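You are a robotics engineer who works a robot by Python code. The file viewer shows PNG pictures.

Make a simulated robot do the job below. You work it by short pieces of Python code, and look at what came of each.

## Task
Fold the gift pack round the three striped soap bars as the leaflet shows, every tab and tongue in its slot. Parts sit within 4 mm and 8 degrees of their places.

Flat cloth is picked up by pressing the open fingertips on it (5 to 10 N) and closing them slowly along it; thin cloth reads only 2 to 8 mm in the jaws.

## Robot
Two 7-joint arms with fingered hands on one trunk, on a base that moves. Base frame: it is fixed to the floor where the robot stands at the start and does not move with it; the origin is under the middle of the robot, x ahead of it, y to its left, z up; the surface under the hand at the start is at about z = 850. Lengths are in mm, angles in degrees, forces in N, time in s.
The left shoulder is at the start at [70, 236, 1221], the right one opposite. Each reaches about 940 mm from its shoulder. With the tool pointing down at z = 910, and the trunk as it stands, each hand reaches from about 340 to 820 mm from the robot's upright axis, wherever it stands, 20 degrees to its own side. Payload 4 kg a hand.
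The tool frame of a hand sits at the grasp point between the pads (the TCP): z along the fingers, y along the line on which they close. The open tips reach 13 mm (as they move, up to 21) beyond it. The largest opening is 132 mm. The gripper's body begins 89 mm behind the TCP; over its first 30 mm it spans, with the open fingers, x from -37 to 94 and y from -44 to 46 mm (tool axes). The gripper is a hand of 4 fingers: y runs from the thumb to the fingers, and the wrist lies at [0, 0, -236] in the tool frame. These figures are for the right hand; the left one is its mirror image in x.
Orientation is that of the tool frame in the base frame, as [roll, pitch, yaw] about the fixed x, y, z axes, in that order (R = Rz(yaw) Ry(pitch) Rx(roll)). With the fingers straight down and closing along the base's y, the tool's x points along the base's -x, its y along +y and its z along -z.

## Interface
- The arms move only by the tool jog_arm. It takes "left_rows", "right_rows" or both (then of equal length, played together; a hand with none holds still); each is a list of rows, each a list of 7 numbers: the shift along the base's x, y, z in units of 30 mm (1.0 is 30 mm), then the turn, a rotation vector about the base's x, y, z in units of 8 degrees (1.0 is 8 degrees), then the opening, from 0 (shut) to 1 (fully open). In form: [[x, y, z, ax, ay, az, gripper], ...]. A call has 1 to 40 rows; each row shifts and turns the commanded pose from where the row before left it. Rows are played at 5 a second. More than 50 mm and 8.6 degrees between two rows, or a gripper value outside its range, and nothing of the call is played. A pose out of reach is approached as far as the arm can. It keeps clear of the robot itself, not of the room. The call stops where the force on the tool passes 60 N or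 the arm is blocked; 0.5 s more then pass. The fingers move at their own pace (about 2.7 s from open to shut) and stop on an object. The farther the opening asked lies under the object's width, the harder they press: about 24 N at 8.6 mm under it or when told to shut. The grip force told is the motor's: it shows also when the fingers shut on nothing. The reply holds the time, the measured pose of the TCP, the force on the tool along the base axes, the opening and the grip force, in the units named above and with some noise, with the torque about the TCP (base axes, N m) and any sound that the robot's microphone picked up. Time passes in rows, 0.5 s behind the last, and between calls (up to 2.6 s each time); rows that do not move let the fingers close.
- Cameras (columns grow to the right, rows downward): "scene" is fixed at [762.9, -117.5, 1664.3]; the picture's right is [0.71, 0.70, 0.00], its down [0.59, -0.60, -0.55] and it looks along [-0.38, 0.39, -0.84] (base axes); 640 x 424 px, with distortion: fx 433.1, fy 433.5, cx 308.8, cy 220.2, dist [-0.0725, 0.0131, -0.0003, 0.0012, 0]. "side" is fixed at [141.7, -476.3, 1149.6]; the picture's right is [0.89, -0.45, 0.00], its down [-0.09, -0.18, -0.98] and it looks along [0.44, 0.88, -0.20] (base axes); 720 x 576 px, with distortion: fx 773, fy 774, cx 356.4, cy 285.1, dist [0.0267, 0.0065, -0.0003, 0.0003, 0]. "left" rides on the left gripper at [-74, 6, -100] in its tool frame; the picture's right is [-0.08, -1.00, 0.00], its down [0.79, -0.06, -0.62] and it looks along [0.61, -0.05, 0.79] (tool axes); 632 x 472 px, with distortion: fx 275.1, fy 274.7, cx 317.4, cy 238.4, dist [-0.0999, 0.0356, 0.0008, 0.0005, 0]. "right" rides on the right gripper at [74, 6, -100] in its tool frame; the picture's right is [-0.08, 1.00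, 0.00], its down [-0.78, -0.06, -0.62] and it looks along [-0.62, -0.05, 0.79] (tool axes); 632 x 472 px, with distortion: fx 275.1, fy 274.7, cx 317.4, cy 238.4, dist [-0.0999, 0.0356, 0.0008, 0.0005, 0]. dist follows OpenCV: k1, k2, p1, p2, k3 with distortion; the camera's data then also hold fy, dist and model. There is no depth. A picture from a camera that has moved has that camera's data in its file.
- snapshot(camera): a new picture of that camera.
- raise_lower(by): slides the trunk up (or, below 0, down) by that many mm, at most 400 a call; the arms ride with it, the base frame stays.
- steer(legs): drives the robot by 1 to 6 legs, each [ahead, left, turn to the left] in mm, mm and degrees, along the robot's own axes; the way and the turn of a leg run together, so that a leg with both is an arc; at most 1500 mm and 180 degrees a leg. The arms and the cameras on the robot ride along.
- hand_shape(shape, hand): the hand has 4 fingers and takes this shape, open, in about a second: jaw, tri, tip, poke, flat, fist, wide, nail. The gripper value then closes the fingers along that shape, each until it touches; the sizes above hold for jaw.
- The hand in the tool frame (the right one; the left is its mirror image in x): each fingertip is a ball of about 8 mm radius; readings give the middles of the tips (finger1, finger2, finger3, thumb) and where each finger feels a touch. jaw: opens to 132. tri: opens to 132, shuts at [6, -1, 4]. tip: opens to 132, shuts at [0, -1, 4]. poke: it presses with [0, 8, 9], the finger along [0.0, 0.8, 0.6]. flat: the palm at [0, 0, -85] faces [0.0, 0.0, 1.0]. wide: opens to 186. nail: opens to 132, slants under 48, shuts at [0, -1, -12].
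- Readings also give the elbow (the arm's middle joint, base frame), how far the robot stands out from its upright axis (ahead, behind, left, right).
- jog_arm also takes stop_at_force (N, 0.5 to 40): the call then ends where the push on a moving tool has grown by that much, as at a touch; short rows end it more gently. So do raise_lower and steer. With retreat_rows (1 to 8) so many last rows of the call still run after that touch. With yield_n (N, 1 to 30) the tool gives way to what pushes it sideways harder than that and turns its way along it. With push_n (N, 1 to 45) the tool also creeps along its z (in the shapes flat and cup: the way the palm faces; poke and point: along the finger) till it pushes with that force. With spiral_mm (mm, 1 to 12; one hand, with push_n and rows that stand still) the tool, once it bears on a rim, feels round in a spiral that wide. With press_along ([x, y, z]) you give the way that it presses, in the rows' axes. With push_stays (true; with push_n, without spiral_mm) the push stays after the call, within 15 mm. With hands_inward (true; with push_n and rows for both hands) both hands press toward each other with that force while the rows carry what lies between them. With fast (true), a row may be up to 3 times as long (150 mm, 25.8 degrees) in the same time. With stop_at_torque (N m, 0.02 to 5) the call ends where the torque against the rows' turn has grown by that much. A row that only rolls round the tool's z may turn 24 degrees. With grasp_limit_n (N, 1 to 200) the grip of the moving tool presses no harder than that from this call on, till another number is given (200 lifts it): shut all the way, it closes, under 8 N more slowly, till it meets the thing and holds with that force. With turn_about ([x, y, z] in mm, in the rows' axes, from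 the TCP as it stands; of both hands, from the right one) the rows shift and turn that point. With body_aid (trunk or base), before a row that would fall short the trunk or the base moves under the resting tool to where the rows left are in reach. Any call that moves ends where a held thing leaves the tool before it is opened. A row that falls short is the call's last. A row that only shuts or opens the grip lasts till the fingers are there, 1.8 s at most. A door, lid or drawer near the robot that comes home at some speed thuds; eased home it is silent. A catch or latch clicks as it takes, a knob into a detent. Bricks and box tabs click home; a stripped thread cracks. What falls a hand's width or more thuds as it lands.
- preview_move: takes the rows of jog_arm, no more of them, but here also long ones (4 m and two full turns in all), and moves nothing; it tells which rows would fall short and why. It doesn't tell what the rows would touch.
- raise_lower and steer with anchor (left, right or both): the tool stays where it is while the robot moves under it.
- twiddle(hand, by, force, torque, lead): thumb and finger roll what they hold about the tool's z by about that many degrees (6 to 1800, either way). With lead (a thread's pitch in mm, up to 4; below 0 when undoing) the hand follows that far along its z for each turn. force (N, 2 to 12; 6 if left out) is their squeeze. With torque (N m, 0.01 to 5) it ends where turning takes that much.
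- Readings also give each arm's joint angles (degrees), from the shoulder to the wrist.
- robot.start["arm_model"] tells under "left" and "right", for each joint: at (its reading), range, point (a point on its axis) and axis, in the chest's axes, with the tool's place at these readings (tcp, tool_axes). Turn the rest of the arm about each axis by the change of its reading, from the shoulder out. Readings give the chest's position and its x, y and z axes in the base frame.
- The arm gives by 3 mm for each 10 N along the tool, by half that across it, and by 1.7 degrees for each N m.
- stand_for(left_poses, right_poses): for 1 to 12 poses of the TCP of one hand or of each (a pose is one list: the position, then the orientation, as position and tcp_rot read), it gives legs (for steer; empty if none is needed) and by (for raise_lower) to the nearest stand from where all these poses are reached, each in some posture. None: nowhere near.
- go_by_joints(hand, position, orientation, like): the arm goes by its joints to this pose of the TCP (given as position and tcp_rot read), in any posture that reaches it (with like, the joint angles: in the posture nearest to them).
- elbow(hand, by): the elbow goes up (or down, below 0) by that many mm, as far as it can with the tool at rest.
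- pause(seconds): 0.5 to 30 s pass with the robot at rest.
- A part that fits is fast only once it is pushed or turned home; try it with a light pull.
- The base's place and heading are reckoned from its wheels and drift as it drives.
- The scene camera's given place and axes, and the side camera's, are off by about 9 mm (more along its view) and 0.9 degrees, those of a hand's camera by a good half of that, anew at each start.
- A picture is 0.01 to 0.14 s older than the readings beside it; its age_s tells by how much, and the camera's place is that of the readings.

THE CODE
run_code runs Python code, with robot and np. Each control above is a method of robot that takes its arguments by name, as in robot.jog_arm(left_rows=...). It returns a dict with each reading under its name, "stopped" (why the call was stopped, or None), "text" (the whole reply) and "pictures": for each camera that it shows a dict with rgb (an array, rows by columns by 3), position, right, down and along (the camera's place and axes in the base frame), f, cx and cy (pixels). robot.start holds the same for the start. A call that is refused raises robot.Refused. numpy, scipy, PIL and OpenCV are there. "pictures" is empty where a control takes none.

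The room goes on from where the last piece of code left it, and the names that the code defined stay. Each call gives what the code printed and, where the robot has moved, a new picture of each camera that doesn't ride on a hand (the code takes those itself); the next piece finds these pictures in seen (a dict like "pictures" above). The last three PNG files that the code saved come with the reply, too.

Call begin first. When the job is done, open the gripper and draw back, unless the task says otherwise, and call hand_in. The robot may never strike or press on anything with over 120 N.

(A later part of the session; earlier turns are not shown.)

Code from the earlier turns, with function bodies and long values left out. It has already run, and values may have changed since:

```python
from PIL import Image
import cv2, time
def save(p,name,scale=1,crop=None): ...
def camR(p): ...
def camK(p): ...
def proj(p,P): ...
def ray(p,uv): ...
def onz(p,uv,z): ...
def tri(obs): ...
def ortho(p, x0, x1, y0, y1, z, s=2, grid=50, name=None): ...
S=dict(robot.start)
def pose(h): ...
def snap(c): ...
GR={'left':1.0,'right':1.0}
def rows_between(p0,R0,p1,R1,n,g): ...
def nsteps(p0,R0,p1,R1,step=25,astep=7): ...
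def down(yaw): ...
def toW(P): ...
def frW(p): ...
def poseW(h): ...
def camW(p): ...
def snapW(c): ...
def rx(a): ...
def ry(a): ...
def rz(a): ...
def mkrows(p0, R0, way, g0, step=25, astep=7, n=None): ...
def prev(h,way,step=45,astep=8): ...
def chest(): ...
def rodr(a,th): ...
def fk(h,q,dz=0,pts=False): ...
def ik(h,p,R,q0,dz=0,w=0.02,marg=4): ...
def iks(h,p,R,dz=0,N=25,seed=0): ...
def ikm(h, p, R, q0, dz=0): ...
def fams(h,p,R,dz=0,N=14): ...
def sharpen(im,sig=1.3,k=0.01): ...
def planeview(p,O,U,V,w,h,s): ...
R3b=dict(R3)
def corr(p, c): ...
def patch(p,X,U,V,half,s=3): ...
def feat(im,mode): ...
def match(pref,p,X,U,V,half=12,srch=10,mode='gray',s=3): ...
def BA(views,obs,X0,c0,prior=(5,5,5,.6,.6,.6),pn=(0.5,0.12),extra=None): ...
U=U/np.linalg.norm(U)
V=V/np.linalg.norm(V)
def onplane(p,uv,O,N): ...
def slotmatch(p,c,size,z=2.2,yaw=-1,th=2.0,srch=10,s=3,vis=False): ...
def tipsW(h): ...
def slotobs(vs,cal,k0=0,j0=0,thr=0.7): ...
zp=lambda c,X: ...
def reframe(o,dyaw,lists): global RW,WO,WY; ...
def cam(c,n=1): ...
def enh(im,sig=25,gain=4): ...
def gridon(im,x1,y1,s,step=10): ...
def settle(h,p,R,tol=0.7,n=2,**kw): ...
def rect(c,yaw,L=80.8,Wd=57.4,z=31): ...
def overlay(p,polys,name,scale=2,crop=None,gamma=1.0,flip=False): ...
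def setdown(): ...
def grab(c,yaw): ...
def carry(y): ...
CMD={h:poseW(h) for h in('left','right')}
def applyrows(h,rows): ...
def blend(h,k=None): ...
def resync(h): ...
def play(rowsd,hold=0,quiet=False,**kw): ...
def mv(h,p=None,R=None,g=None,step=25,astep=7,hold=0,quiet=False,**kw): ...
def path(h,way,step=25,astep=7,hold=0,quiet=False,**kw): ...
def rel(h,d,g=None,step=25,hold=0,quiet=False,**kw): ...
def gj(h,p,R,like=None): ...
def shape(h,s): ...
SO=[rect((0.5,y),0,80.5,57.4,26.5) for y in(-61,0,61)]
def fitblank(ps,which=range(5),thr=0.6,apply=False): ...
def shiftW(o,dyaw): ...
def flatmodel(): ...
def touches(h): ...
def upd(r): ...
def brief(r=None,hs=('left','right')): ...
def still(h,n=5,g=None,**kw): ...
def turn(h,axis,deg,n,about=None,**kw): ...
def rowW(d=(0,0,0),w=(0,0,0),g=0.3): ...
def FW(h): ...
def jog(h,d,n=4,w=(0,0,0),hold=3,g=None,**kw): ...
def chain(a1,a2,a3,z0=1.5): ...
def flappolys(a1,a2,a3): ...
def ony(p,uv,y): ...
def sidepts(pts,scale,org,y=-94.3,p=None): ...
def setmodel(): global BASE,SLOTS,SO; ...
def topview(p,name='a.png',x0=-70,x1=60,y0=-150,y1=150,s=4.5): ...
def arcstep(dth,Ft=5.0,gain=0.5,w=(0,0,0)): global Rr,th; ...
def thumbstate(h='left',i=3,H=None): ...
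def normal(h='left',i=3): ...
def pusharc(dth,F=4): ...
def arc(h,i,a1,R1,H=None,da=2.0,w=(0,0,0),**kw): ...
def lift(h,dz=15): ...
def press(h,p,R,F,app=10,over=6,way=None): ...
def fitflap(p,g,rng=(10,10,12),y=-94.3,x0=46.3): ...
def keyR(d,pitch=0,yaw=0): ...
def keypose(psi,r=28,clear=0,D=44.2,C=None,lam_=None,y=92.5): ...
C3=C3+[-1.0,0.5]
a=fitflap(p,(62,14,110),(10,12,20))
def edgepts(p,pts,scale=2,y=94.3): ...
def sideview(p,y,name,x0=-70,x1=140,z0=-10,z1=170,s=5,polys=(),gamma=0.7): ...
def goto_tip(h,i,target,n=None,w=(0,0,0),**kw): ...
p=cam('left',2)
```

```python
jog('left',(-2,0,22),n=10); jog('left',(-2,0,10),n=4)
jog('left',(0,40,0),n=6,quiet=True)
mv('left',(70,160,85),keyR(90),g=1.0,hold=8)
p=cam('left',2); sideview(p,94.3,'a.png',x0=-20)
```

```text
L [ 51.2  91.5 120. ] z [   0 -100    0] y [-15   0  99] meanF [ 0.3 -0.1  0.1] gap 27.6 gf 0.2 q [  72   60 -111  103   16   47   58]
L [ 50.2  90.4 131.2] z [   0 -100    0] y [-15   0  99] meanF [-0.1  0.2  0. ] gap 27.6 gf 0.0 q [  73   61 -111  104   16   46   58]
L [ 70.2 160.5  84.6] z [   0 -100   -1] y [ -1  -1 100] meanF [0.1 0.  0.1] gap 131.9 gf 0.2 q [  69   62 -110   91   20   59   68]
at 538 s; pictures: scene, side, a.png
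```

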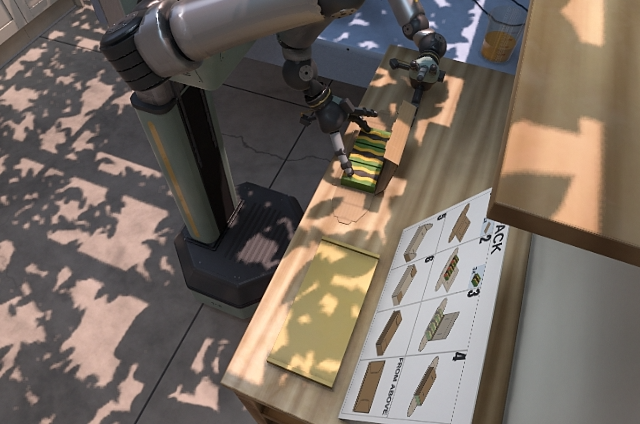

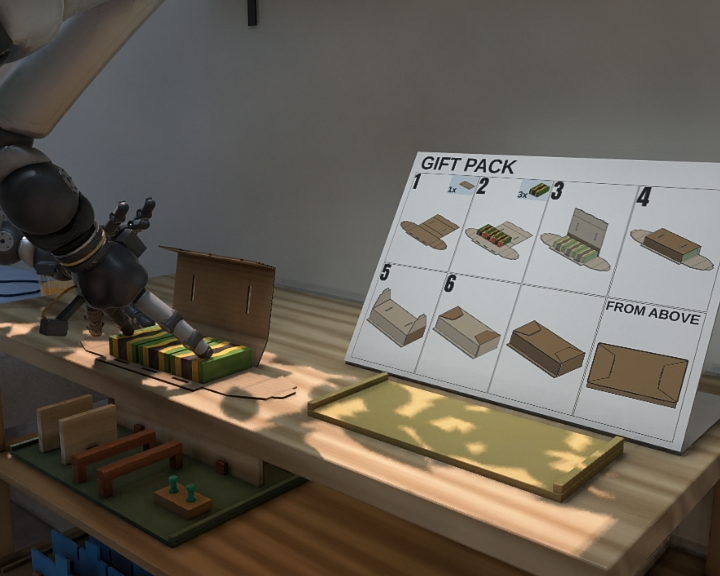

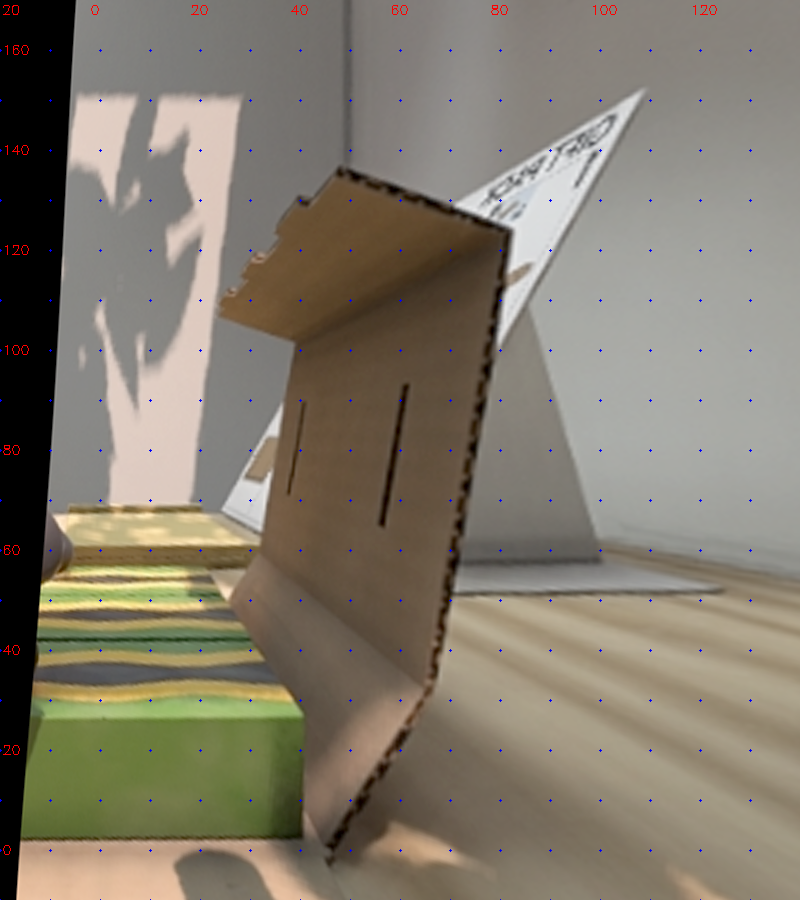

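```python
mv('left',(50,190,160),keyR(90,20),quiet=True)
lift('right',20)
path('right',[((-50,0,85),None,None),((-50,-260,110),ry(-20)*down(0),None)],quiet=True)
mv('left',(-10,130,170),down(180),quiet=True)
shape('left','jaw')
mv('left',(-5,0,165),down(180),hold=2,quiet=True); pa=cam('left',3)
mv('left',(-12,0,100),down(180),hold=2); pb=cam('left',3)
topview(pa,'a.png'); topview(pb,'b.png')
```

```text
(resync right [  0.8 223.  -21.4] )
L [-10.9   0.1  99.8] z [   0    0 -100] y [   0 -100    0] meanF [ 0.3 -0.  -0.5] gap 132.0 gf 0.1 q [ 116    8 -112  110  -65   18  103]
at 550 s; pictures: scene, side, a.png, b.png
```

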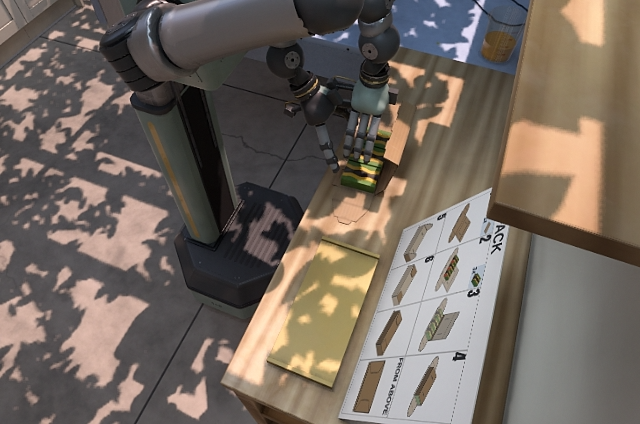

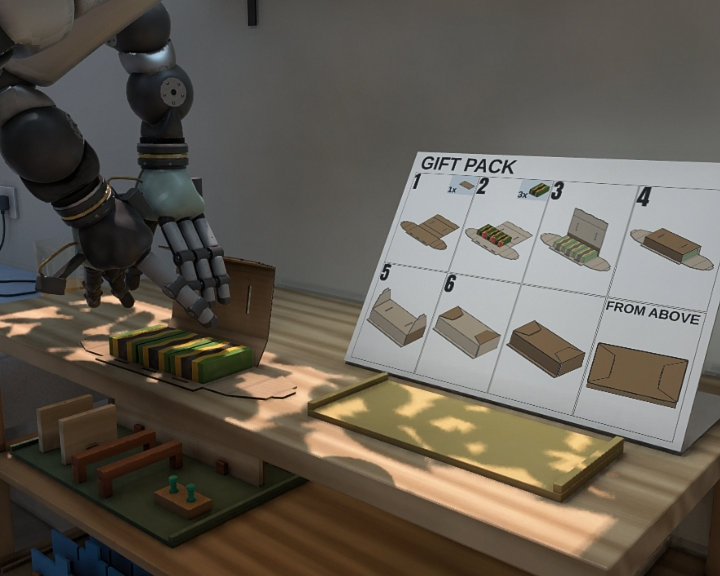

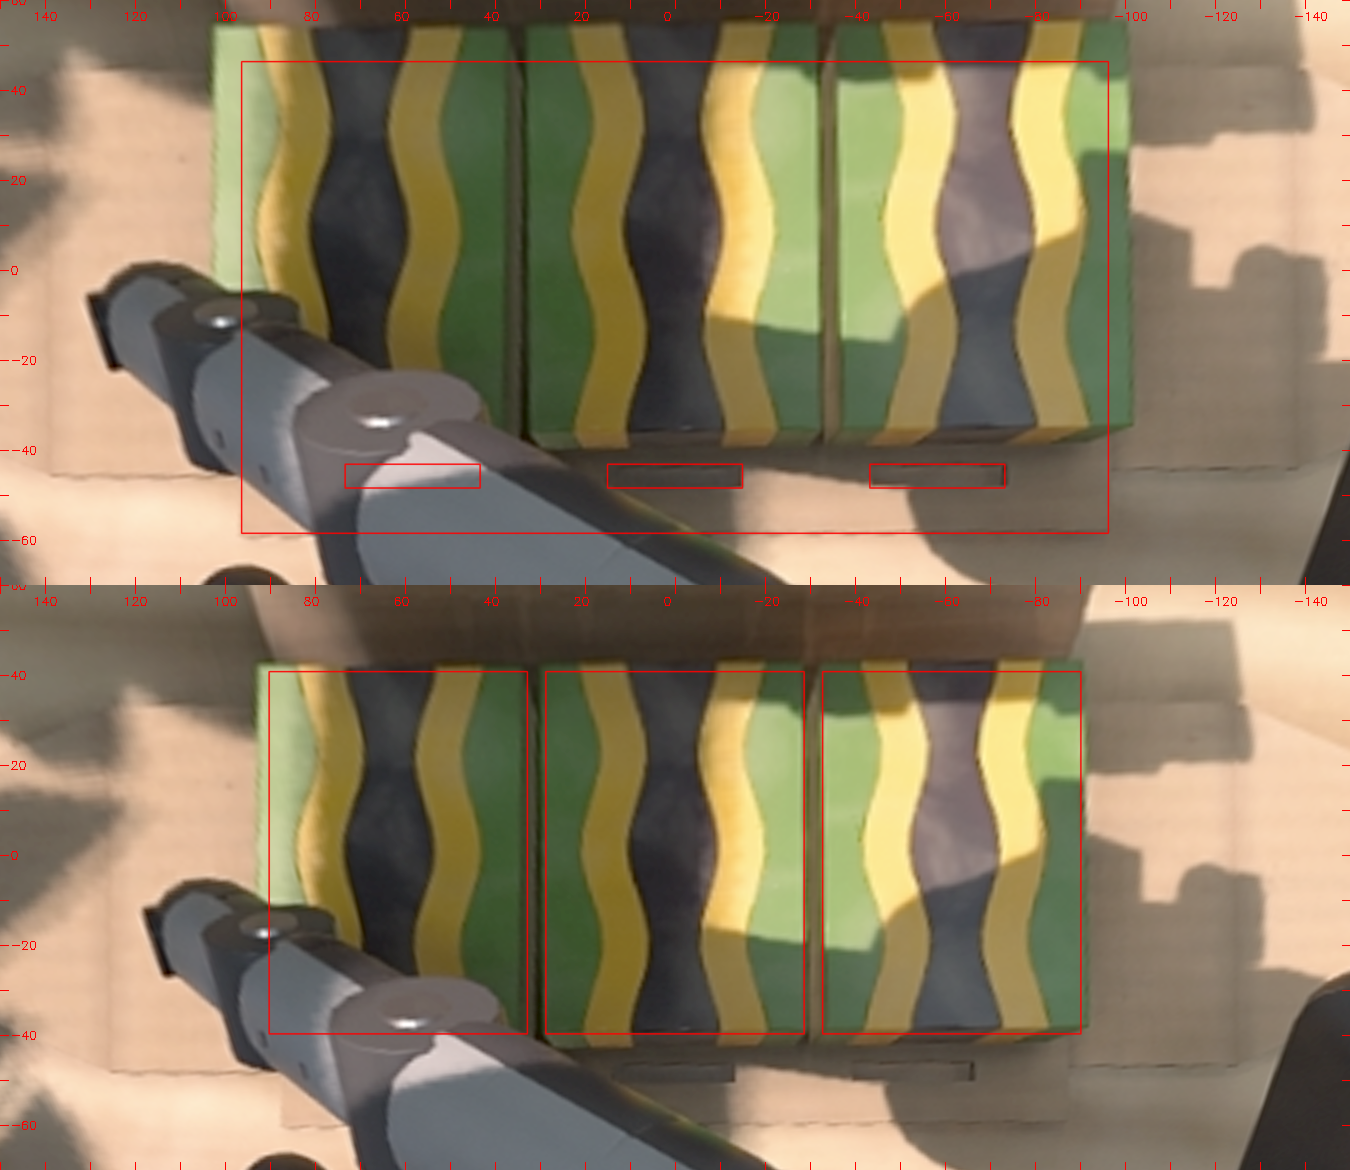

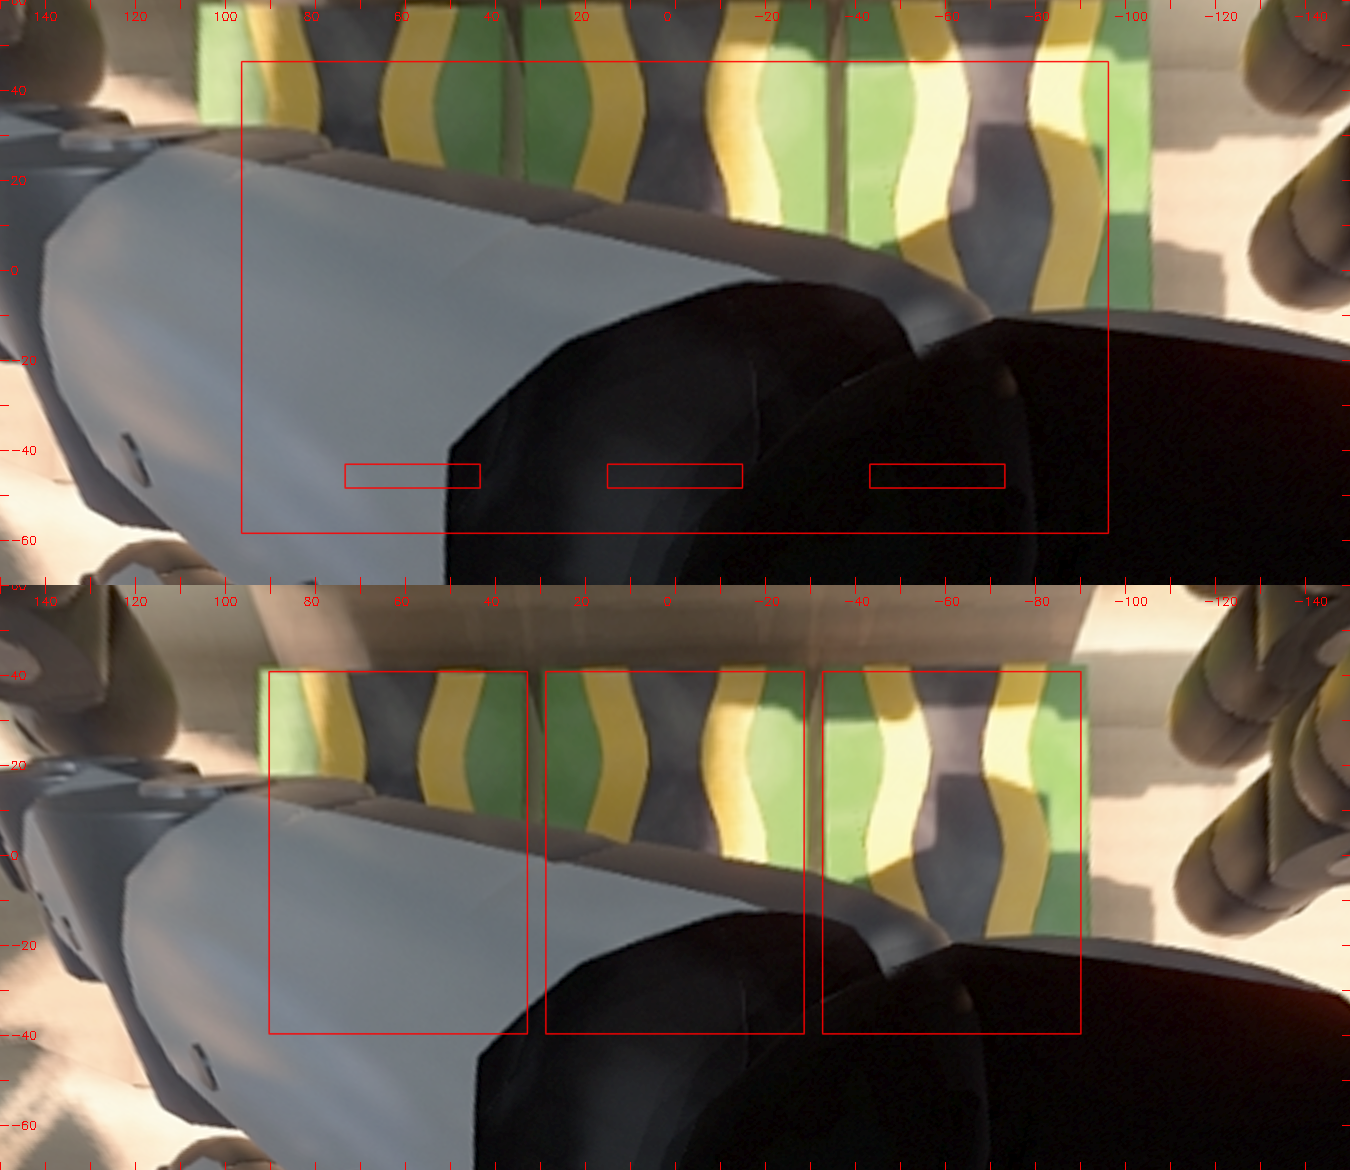

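```python
brief(upd(robot.pause(seconds=0.5)))
path('left',[((0,10,180),down(180),None),((0,200,190),down(180),None)])
_blend=blend
def blend(h,k=None):
    p,R=CMD[h]; pm,Rm=poseW(h); far=np.linalg.norm(pm-p)>10 or np.degrees((Rm*R.inv()).magnitude())>4
    _blend(h,k)
    if far: brief(S['_last'],(h,)); raise RuntimeError('fell short')
print(S['right_joint angles'])
prev('right',[((-30,-40,100),ry(-10)*down(0),None),((-30,-260,110),ry(-10)*down(0),None)])
```

```text
L [-10.9   0.  100.1] z [   0    0 -100] y [   0 -100    0] meanF [-0.1 -0.1  0.1] gap 132.0 gf 0.0 q [ 116    8 -112  110  -65   18  103]
R [-50.  -37.4  88.4] z [ 58   0 -82] y [  0 100   0] meanF [0.  0.2 0.1] gap 132.0 gf 0.1 q [ 116   -2 -114  144  -84  -25  145]
L [ -0.7 200.7 187.6] z [   0    0 -100] y [   0 -100    0] F [0.  0.3 0.6] gap 132.0 gf 0.0 q [ 134   39 -120  124  -71   27   82]
[115.8, -1.7, -113.5, 144.1, -83.7, -25.1, 144.7]
PREVIEW 9 rows: every row is in reach
right fingertips at the last pose, as now bent (base frame): [[386.0, 300.0, 969.0], [421.0, 284.0, 956.0], [428.0, 318.0, 977.0], [481.0, 148.0, 957.0]]
at 553 s; pictures: scene, side
```

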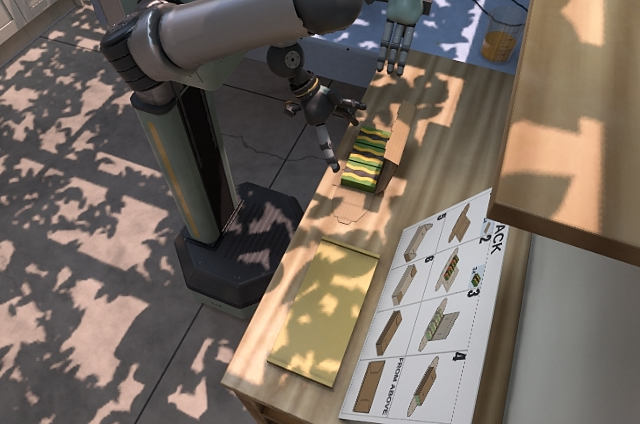

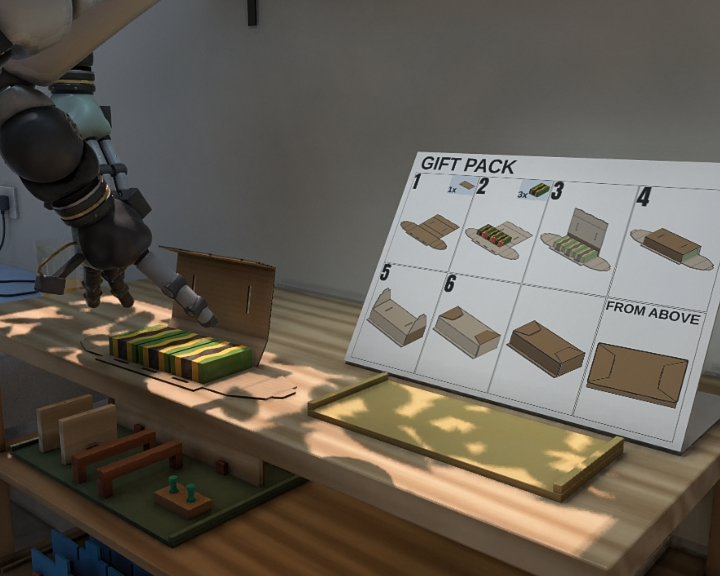

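```python
path('right',[((-30,-40,100),ry(-10)*down(0),None),((-10,-260,120),ry(-10)*down(0),None)])
mv('left',(20,200,170),down(180),quiet=True)
r=upd(robot.steer(legs=[[-70,0,0]])); resync('left'); resync('right'); brief(r)
mv('left',(-5,0,165),down(180),hold=2,quiet=True); pa=cam('left',3)
mv('left',(-12,0,100),down(180),hold=2); pb=cam('left',3)
topview(pa,'a.png'); topview(pb,'b.png')
```

```text
R [ -10.3 -261.3  120.3] z [ 18   0 -98] y [  0 100   0] F [0.6 0.4 0.3] gap 132.0 gf 0.0 q [ 129   58 -124  133  -73    4   70]
L [-52.  202.6 170.6] z [   0    0 -100] y [   0 -100    0] F [ 0.9  0.  -0.3] gap 132.0 gf 0.1 q [ 132   38 -122  121  -69   25   80]
R [ -82.3 -259.1  120.4] z [ 18   0 -98] y [  0 100   0] F [ 0.3 -0.7  0.6] gap 132.0 gf 0.0 q [ 128   58 -124  133  -73    4   70]
L [-12.2   0.7  99.2] z [   0    0 -100] y [   0 -100    0] meanF [ 0.2 -0.1 -0.1] gap 132.0 gf 0.1 q [ 116    5 -117   96  -63   23   92]
at 564 s; pictures: scene, side, a.png, b.png
```

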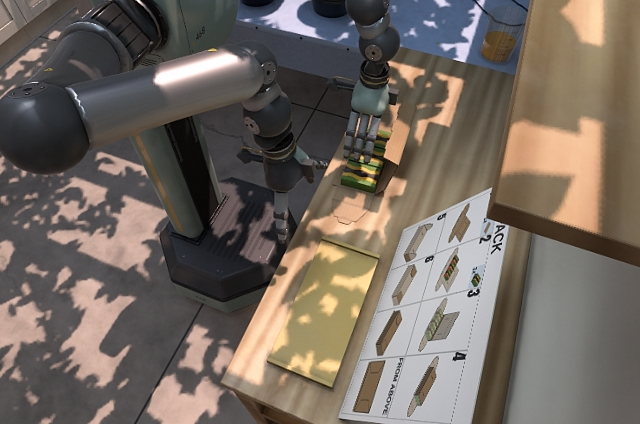

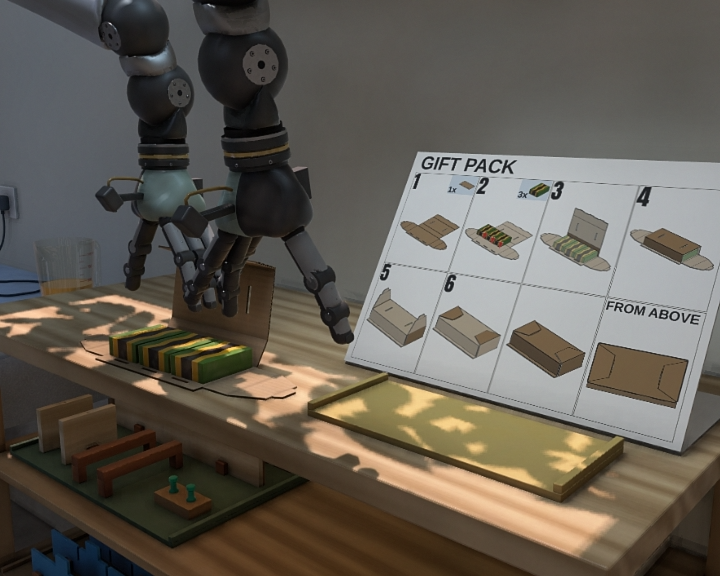

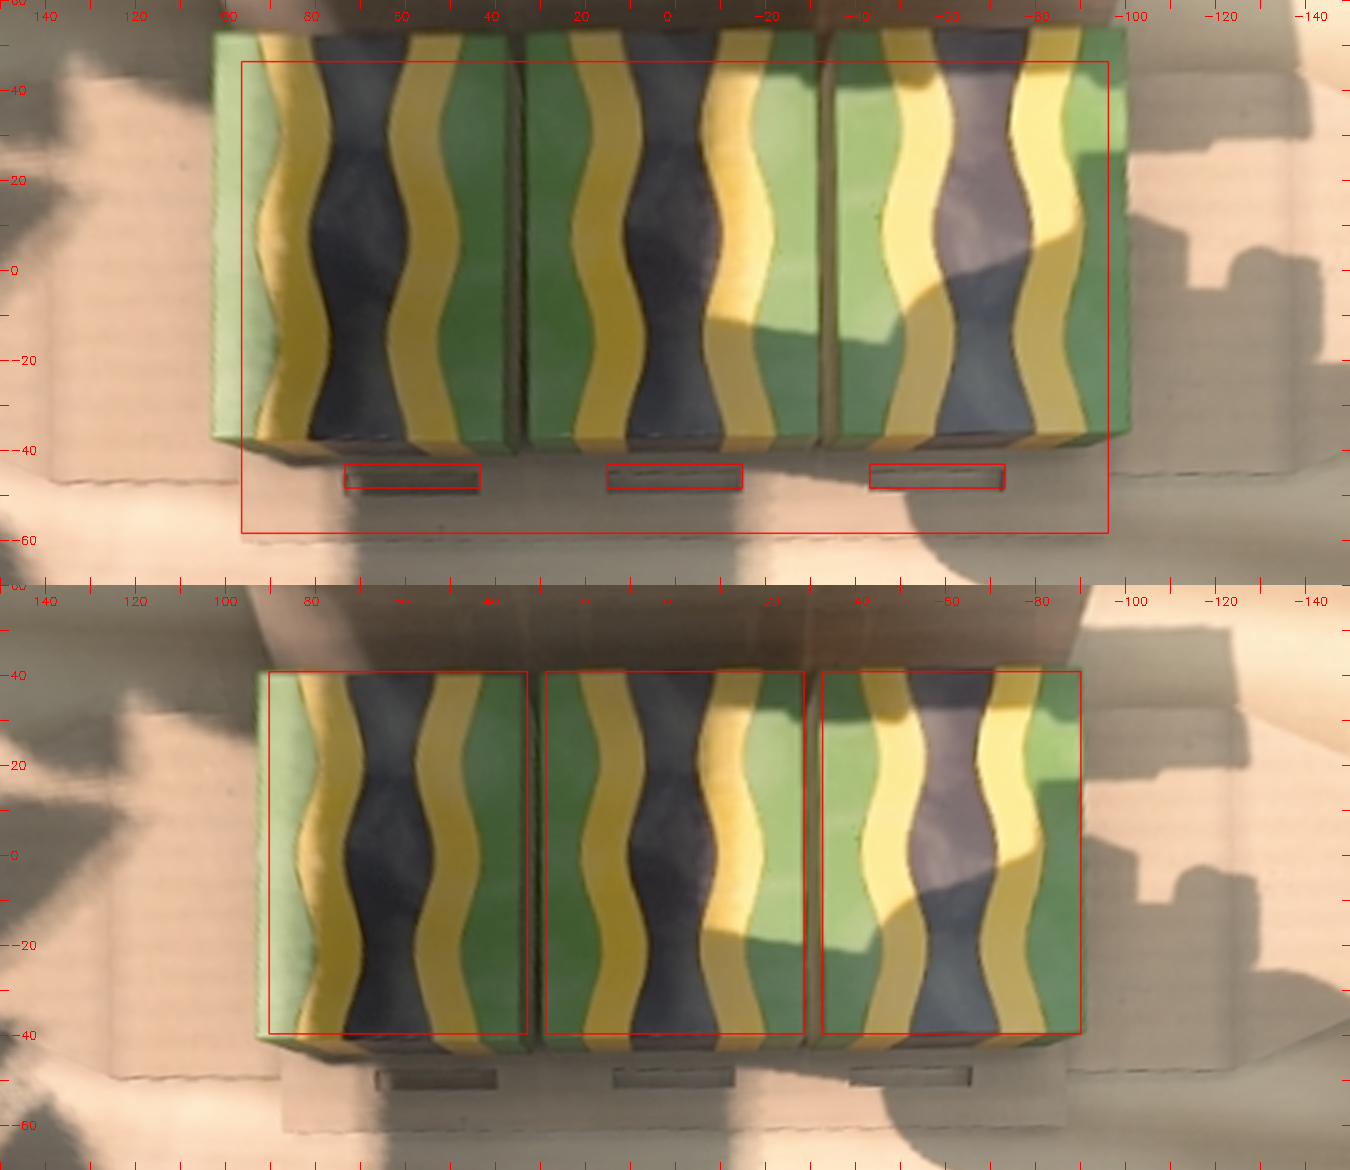

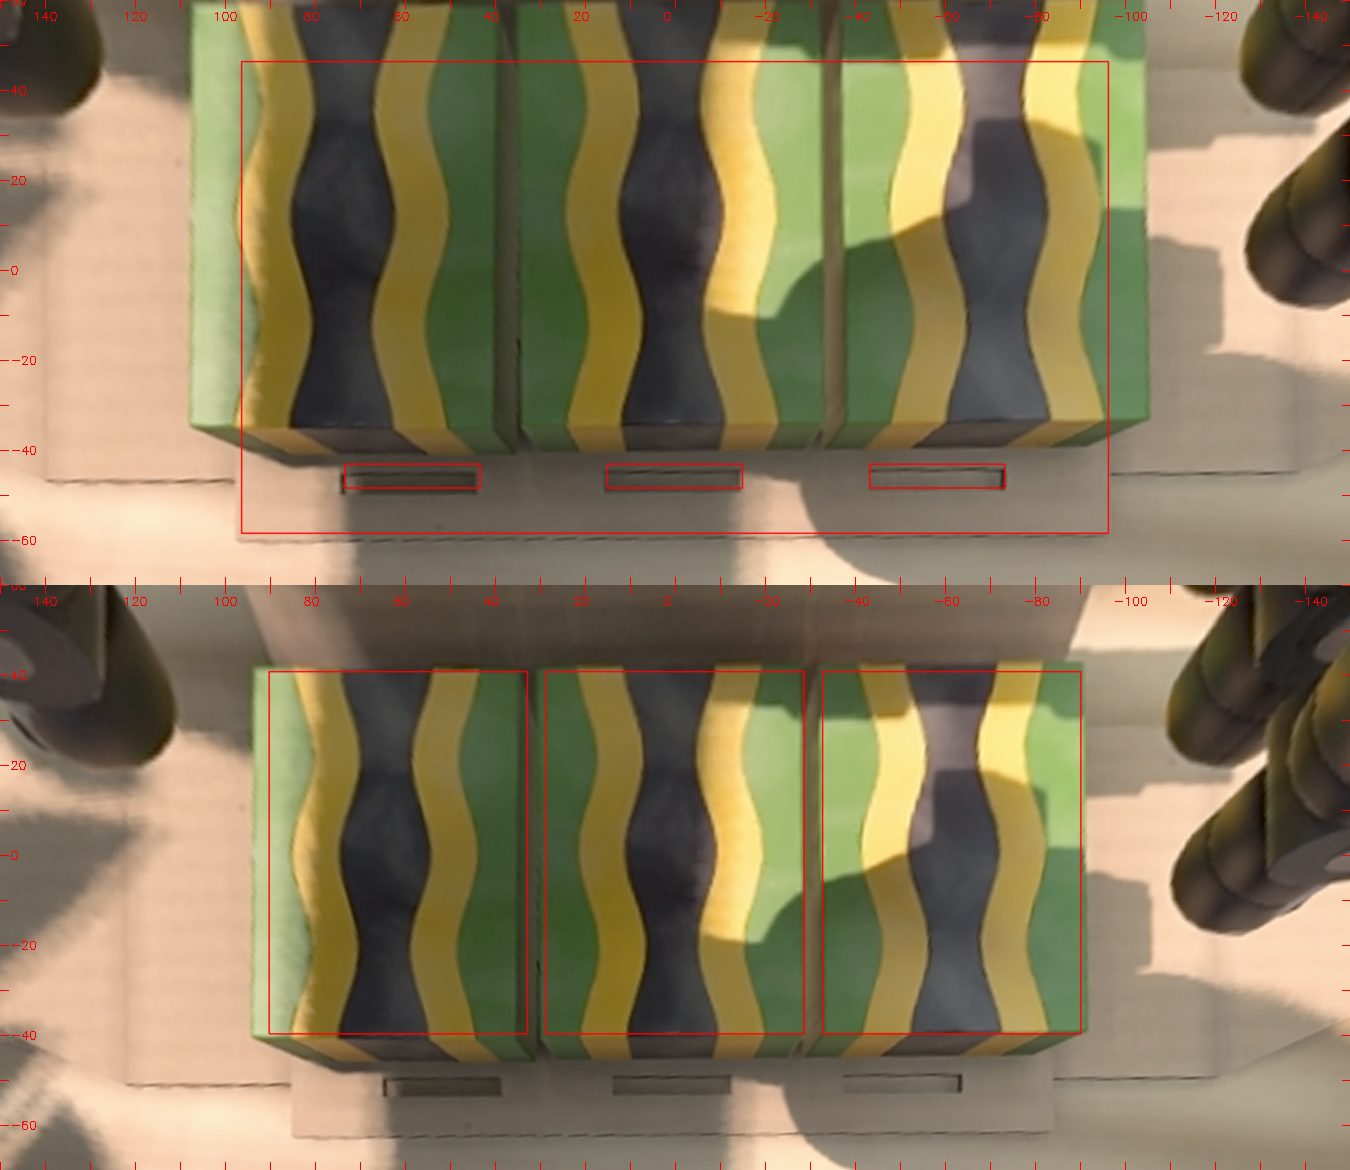

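```python
im=planeview(R3b,np.array([100,-165,0])-V*250+U*198,U,V,88,70,15).astype(np.float32)
ye=im[...,0]-im[...,2]   # yellow stripes
def shiftof(a,box,guess,sr=14):
    x0,y0,x1,y1=box; Tm=a[y0:y1,x0:x1]; B=a[y0+guess[1]-sr:y1+guess[1]+sr,x0+guess[0]-sr:x1+guess[0]+sr]
    C=cv2.matchTemplate(B,Tm,cv2.TM_CCOEFF_NORMED); j,i=np.unravel_index(C.argmax(),C.shape); return guess[0]+i-sr,guess[1]+j-sr,round(float(C.max()),2)
print('soap1->3',shiftof(ye,(340,600,470,700),(352,126)),shiftof(ye,(420,560,560,640),(352,126)))
g=im.mean(2)
print('lid slots (108.6 mm)',shiftof(g,(555,295,620,445),(316,113)))
for y in (250,330,400):
    row=g[y:y+8].mean(0); a=455+row[455:500].argmin(); row=g[y+193:y+201].mean(0); b=995+row[995:1040].argmin(); print('lid edges (188.6)',a,b,b-a)
```

```text
soap1->3 (np.int64(359), np.int64(131), 0.99) (np.int64(357), np.int64(132), 1.0)
lid slots (108.6 mm) (np.int64(317), np.int64(115), 0.98)
lid edges (188.6) 480 1015 535
lid edges (188.6) 481 1019 538
lid edges (188.6) 482 1017 535
at 564 s; pictures: none, as the robot has not moved
```

```python
shiftW((-0.8,0.5,0),0.35)
Rc=ry(-5)*down(270)
w=[((0,60,190),down(200),None),((60,0,190),Rc,None)]
prev('left',w+[((72,0,150),Rc,None),((0,0,125),Rc,None),((-57,0,62),Rc,None)])
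path('left',w,quiet=True); shape('left','flat')
mv('left',(72,0,165),Rc,hold=3); print(S['left_fingertips'],tipsW('left'))
Rp=ry(-40)*down(0)
w=[((-60,-200,80),ry(-25)*down(0),0.45),((-95,-100,50),Rp,None),((-95,3,40),Rp,None),((-85,3,22),Rp,None)]
prev('right',w)
p=cam('left',2); overlay(p,flappolys(58,22,80)+list(tipsW('left')),'a.png',gamma=0.7)
```

```text
PREVIEW 17 rows: left hand would fall short: row 15, 16, 17 (row 15: joint 5, 7 at its end (1 is at the shoulder); short by 19.0 mm and 0.0 degrees; another posture of the arm reaches the last pose; with body_aid the robot looks for a place from which the rows are in reach)
left fingertips at the last pose, as now bent (base frame): [[396.0, 453.0, 914.0], [387.0, 474.0, 914.0], [377.0, 495.0, 914.0], [251.0, 412.0, 903.0]]
L [ 72.5   1.9 164.3] z [   8    0 -100] y [100   0   8] meanF [ 0.2  0.1 -0.2] gap 125.8 gf 0.1 q [ 118    3 -114   79  -72   26  168]
[[-23.1, 9.3, 14.1], [-1.0, 31.2, 17.0], [23.0, 8.4, 14.2], [-0.2, 18.8, 2.2]] [[ 82.9 -21.2 151. ]
 [105.    0.8 150. ]
 [ 82.1  24.9 150.9]
 [ 91.4   1.6 163.7]]
PREVIEW 9 rows: right hand would fall short: row 4, 5 (row 4: joint 4, 5 at its end (1 is at the shoulder); short by 12.0 mm and 2.0 degrees; another posture of the arm reaches the last pose; with body_aid the robot looks for a place from which the rows are in reach)
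right fingertips at the last pose, as now bent (base frame): [[225.0, 518.0, 867.0], [263.0, 504.0, 868.0], [257.0, 533.0, 896.0], [324.0, 368.0, 869.0]]
at 570 s; pictures: scene, side, a.png
```

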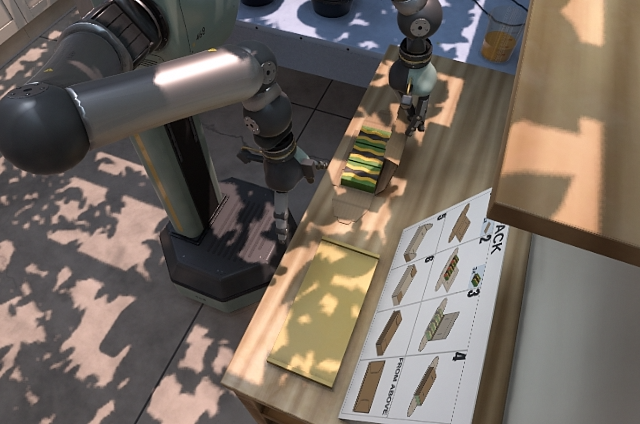

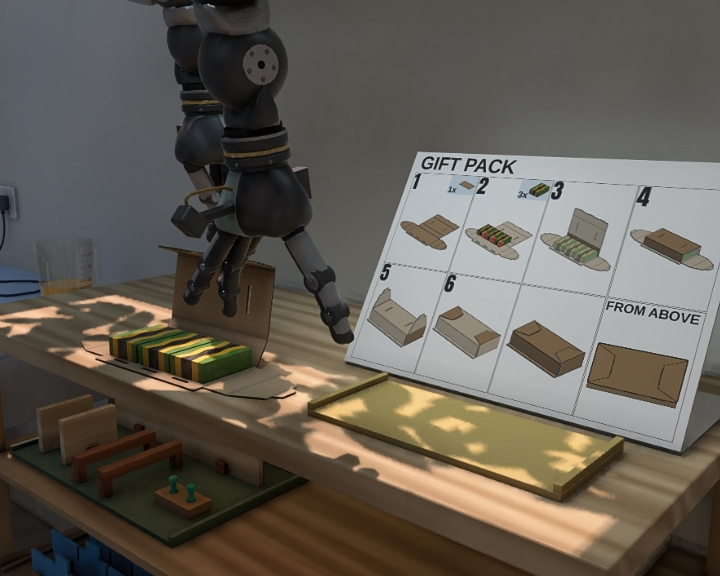

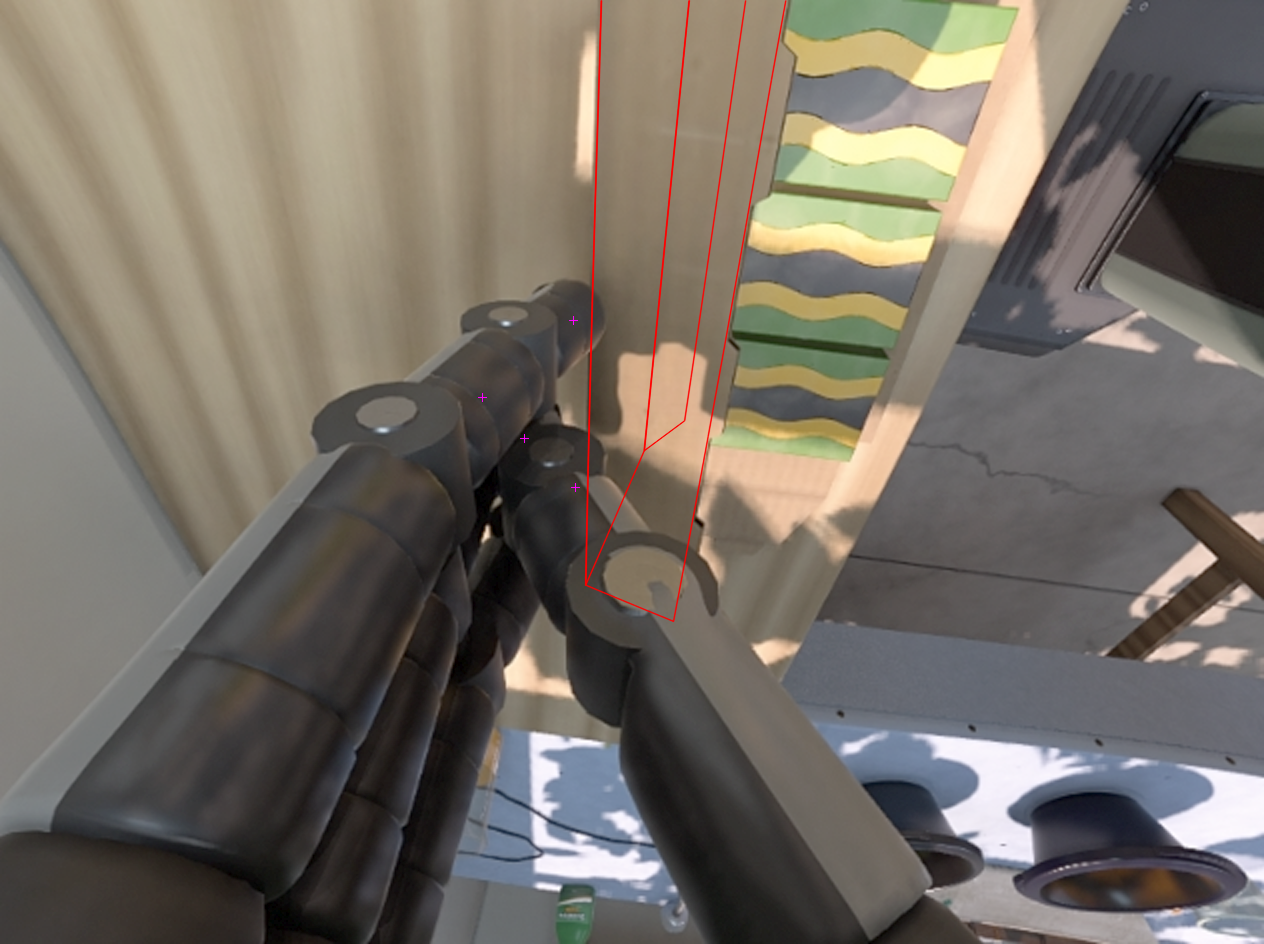

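```python
mv('left',(75,0,185),down(180),quiet=True); shape('left','tip')
prev('left',[((83.5,-1,140),down(180),None),((0,-1,125),down(180),None),((-47,-1,52),down(180),None)])
# right: camera looking along +y at the pack's profile
Rw=rx(50)*down(90); print(Rw.as_matrix())
w=[((-40,-250,130),down(60),None),((0,-200,100),Rw,None)]
prev('right',w)
path('right',w,hold=2)
p=cam('right',2); overlay(p,flappolys(58,22,80)+SO,'a.png',gamma=0.7)
sideview(p,-94.3,'b.png',polys=[chain(58,22,80)])
```

```text
PREVIEW 6 rows: every row is in reach
left fingertips at the last pose, as now bent (base frame): [[348.0, 347.0, 912.0], [358.0, 382.0, 895.0], [389.0, 368.0, 909.0], [301.0, 509.0, 894.0]]
[[-0.  -1.   0. ]
 [-0.6  0.   0.8]
 [-0.8  0.  -0.6]]
PREVIEW 16 rows: every row is in reach
right fingertips at the last pose, as now bent (base frame): [[369.0, 221.0, 940.0], [384.0, 258.0, 947.0], [356.0, 248.0, 975.0], [520.0, 319.0, 947.0]]
R [   0.7 -200.3  100.7] z [  0  76 -64] y [-100    0    0] meanF [0.2 0.1 0.3] gap 132.0 gf 0.0 q [ 106   64 -122  100  -37   43  -42]
at 578 s; pictures: scene, side, a.png, b.png
```

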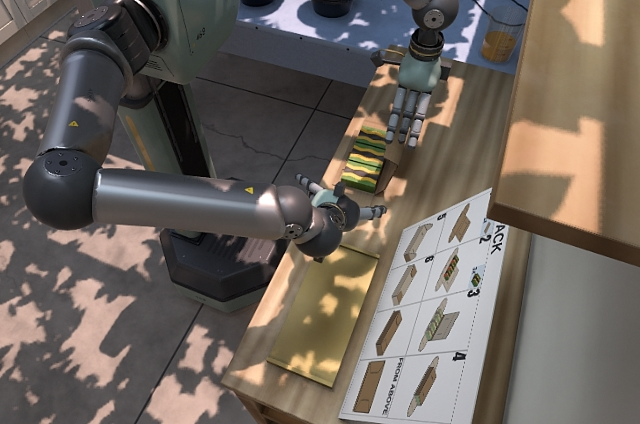

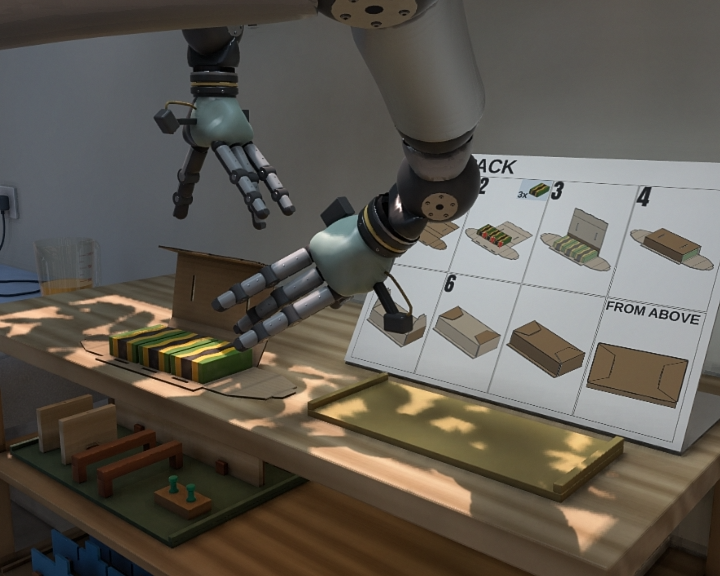

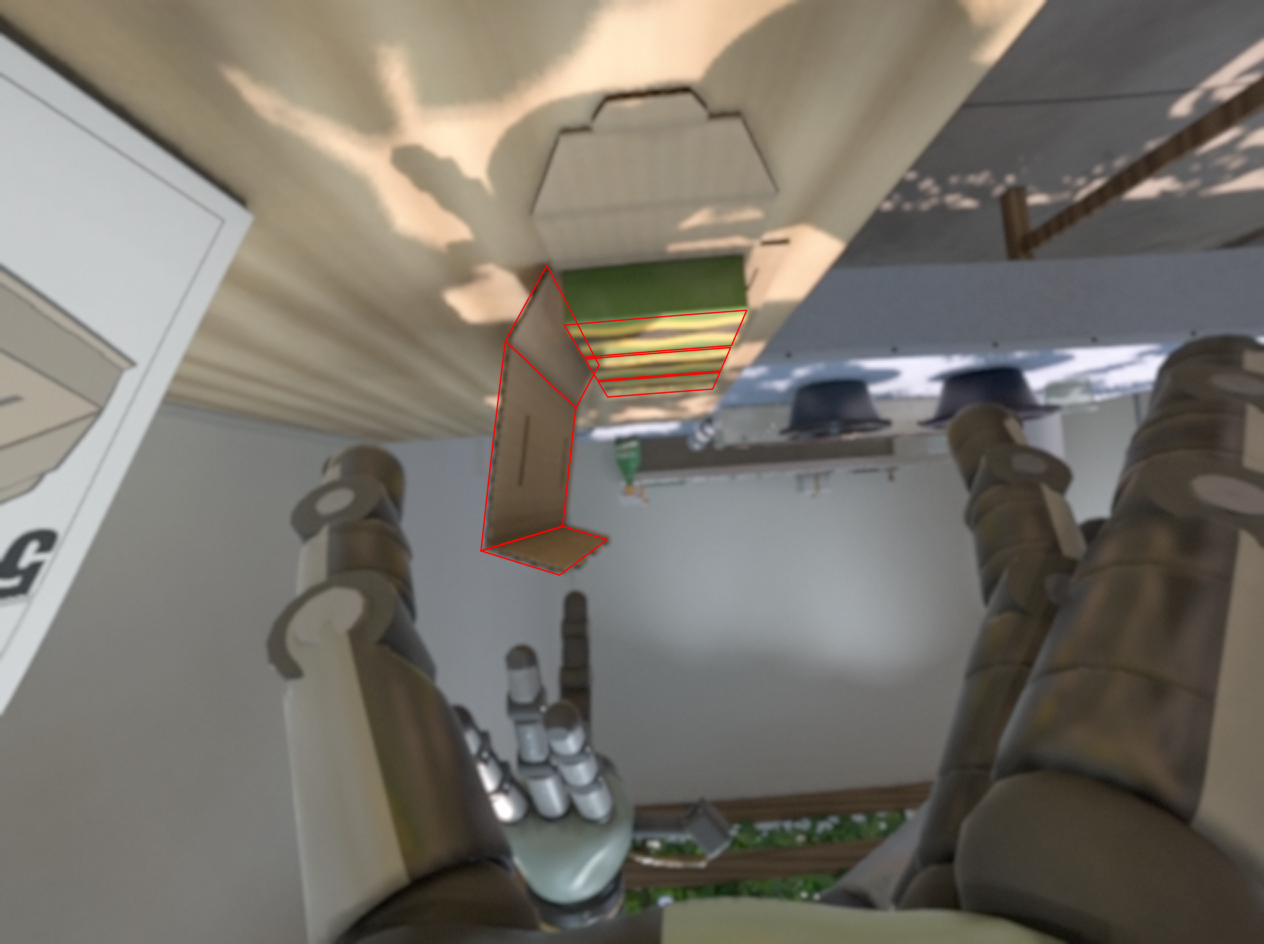

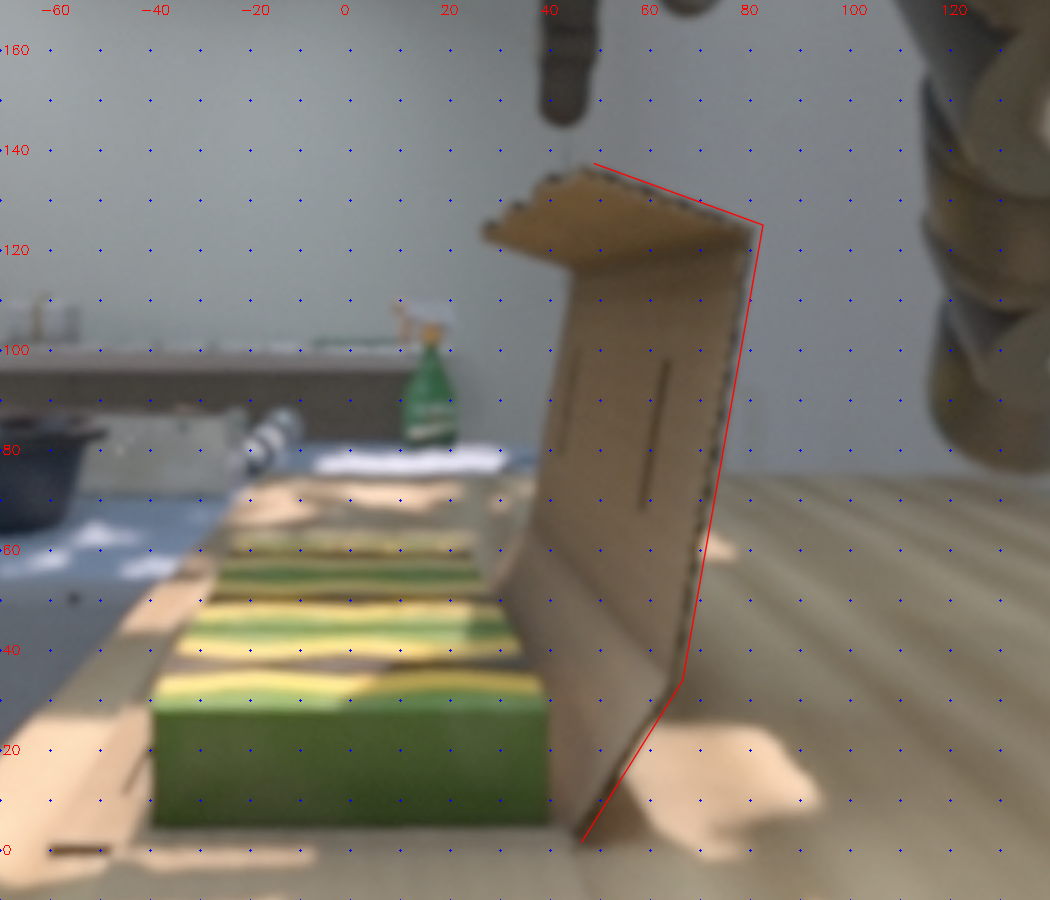

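```python
mv('left',(82,-1,146),down(180),step=10,quiet=True)
r=rel('left',(0,0,-10),step=1,stop_at_force=1.2); print(tipsW('left')[[1,3]])
ANG=[58,22]
def lead(seq,**kw):
    global ANG
    rows=[]
    for a in seq:
        n=int(max(abs(a[0]-ANG[0])+abs(a[1]-ANG[1]),2)/1.8)+1
        Cs=np.array([chain(x,y,80)[2] for x,y in np.linspace(ANG,a,n+1)])
        rows+=[rowW((d[0],0,d[1]),g=GR['left']) for d in np.diff(Cs,axis=0)]; ANG=list(a)
    r=play({'left':rows},hold=3,**kw); print(normal('left',1),normal('left',3)); return r
if r['stopped']:
    jog('left',(0,0,-0.8),n=1,quiet=True)
    r=lead([(66,32),(73,42)])
p=cam('right',2); sideview(p,-94.3,'b.png',polys=[chain(*ANG,80)-[1,1]])
```

```text
L [ 82.8  -1.3 138.1] z [   0    0 -100] y [   0 -100    0] F [ 0.4  0.  -0.4] gap 132.1 gf 0.1 q [ 121   -3 -130   75  -57   40   82]
    touch tool [None, [-2.5, 74.1, 11.6], None, [-2.4, -76.1, 12.0]] W [None, [80.6, -75.3, 126.4], None, [80.2, 74.9, 126.2]]
STOPPED stopped in row 10 (left hand): the force on the tool changed by as much as was asked; the commanded pose now l
[[ 82.4 -75.6 132.7]
 [ 82.   74.8 133.9]]
L [ 18.2  -0.9 135.5] z [   0    0 -100] y [   0 -100    0] meanF [-0.3  0.6  2.8] gap 131.6 gf 0.1 q [ 123    3 -122   91  -59   32   90]
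    touch tool [None, [-1.2, 73.7, 12.1], None, [-1.2, -76.3, 12.2]] W [None, [17.3, -74.6, 123.3], None, [16.7, 75.4, 123.4]]
[-0.5  0.7 -6.8] [-1.5  0.7 -8.8]
at 588 s; pictures: scene, side, b.png
```

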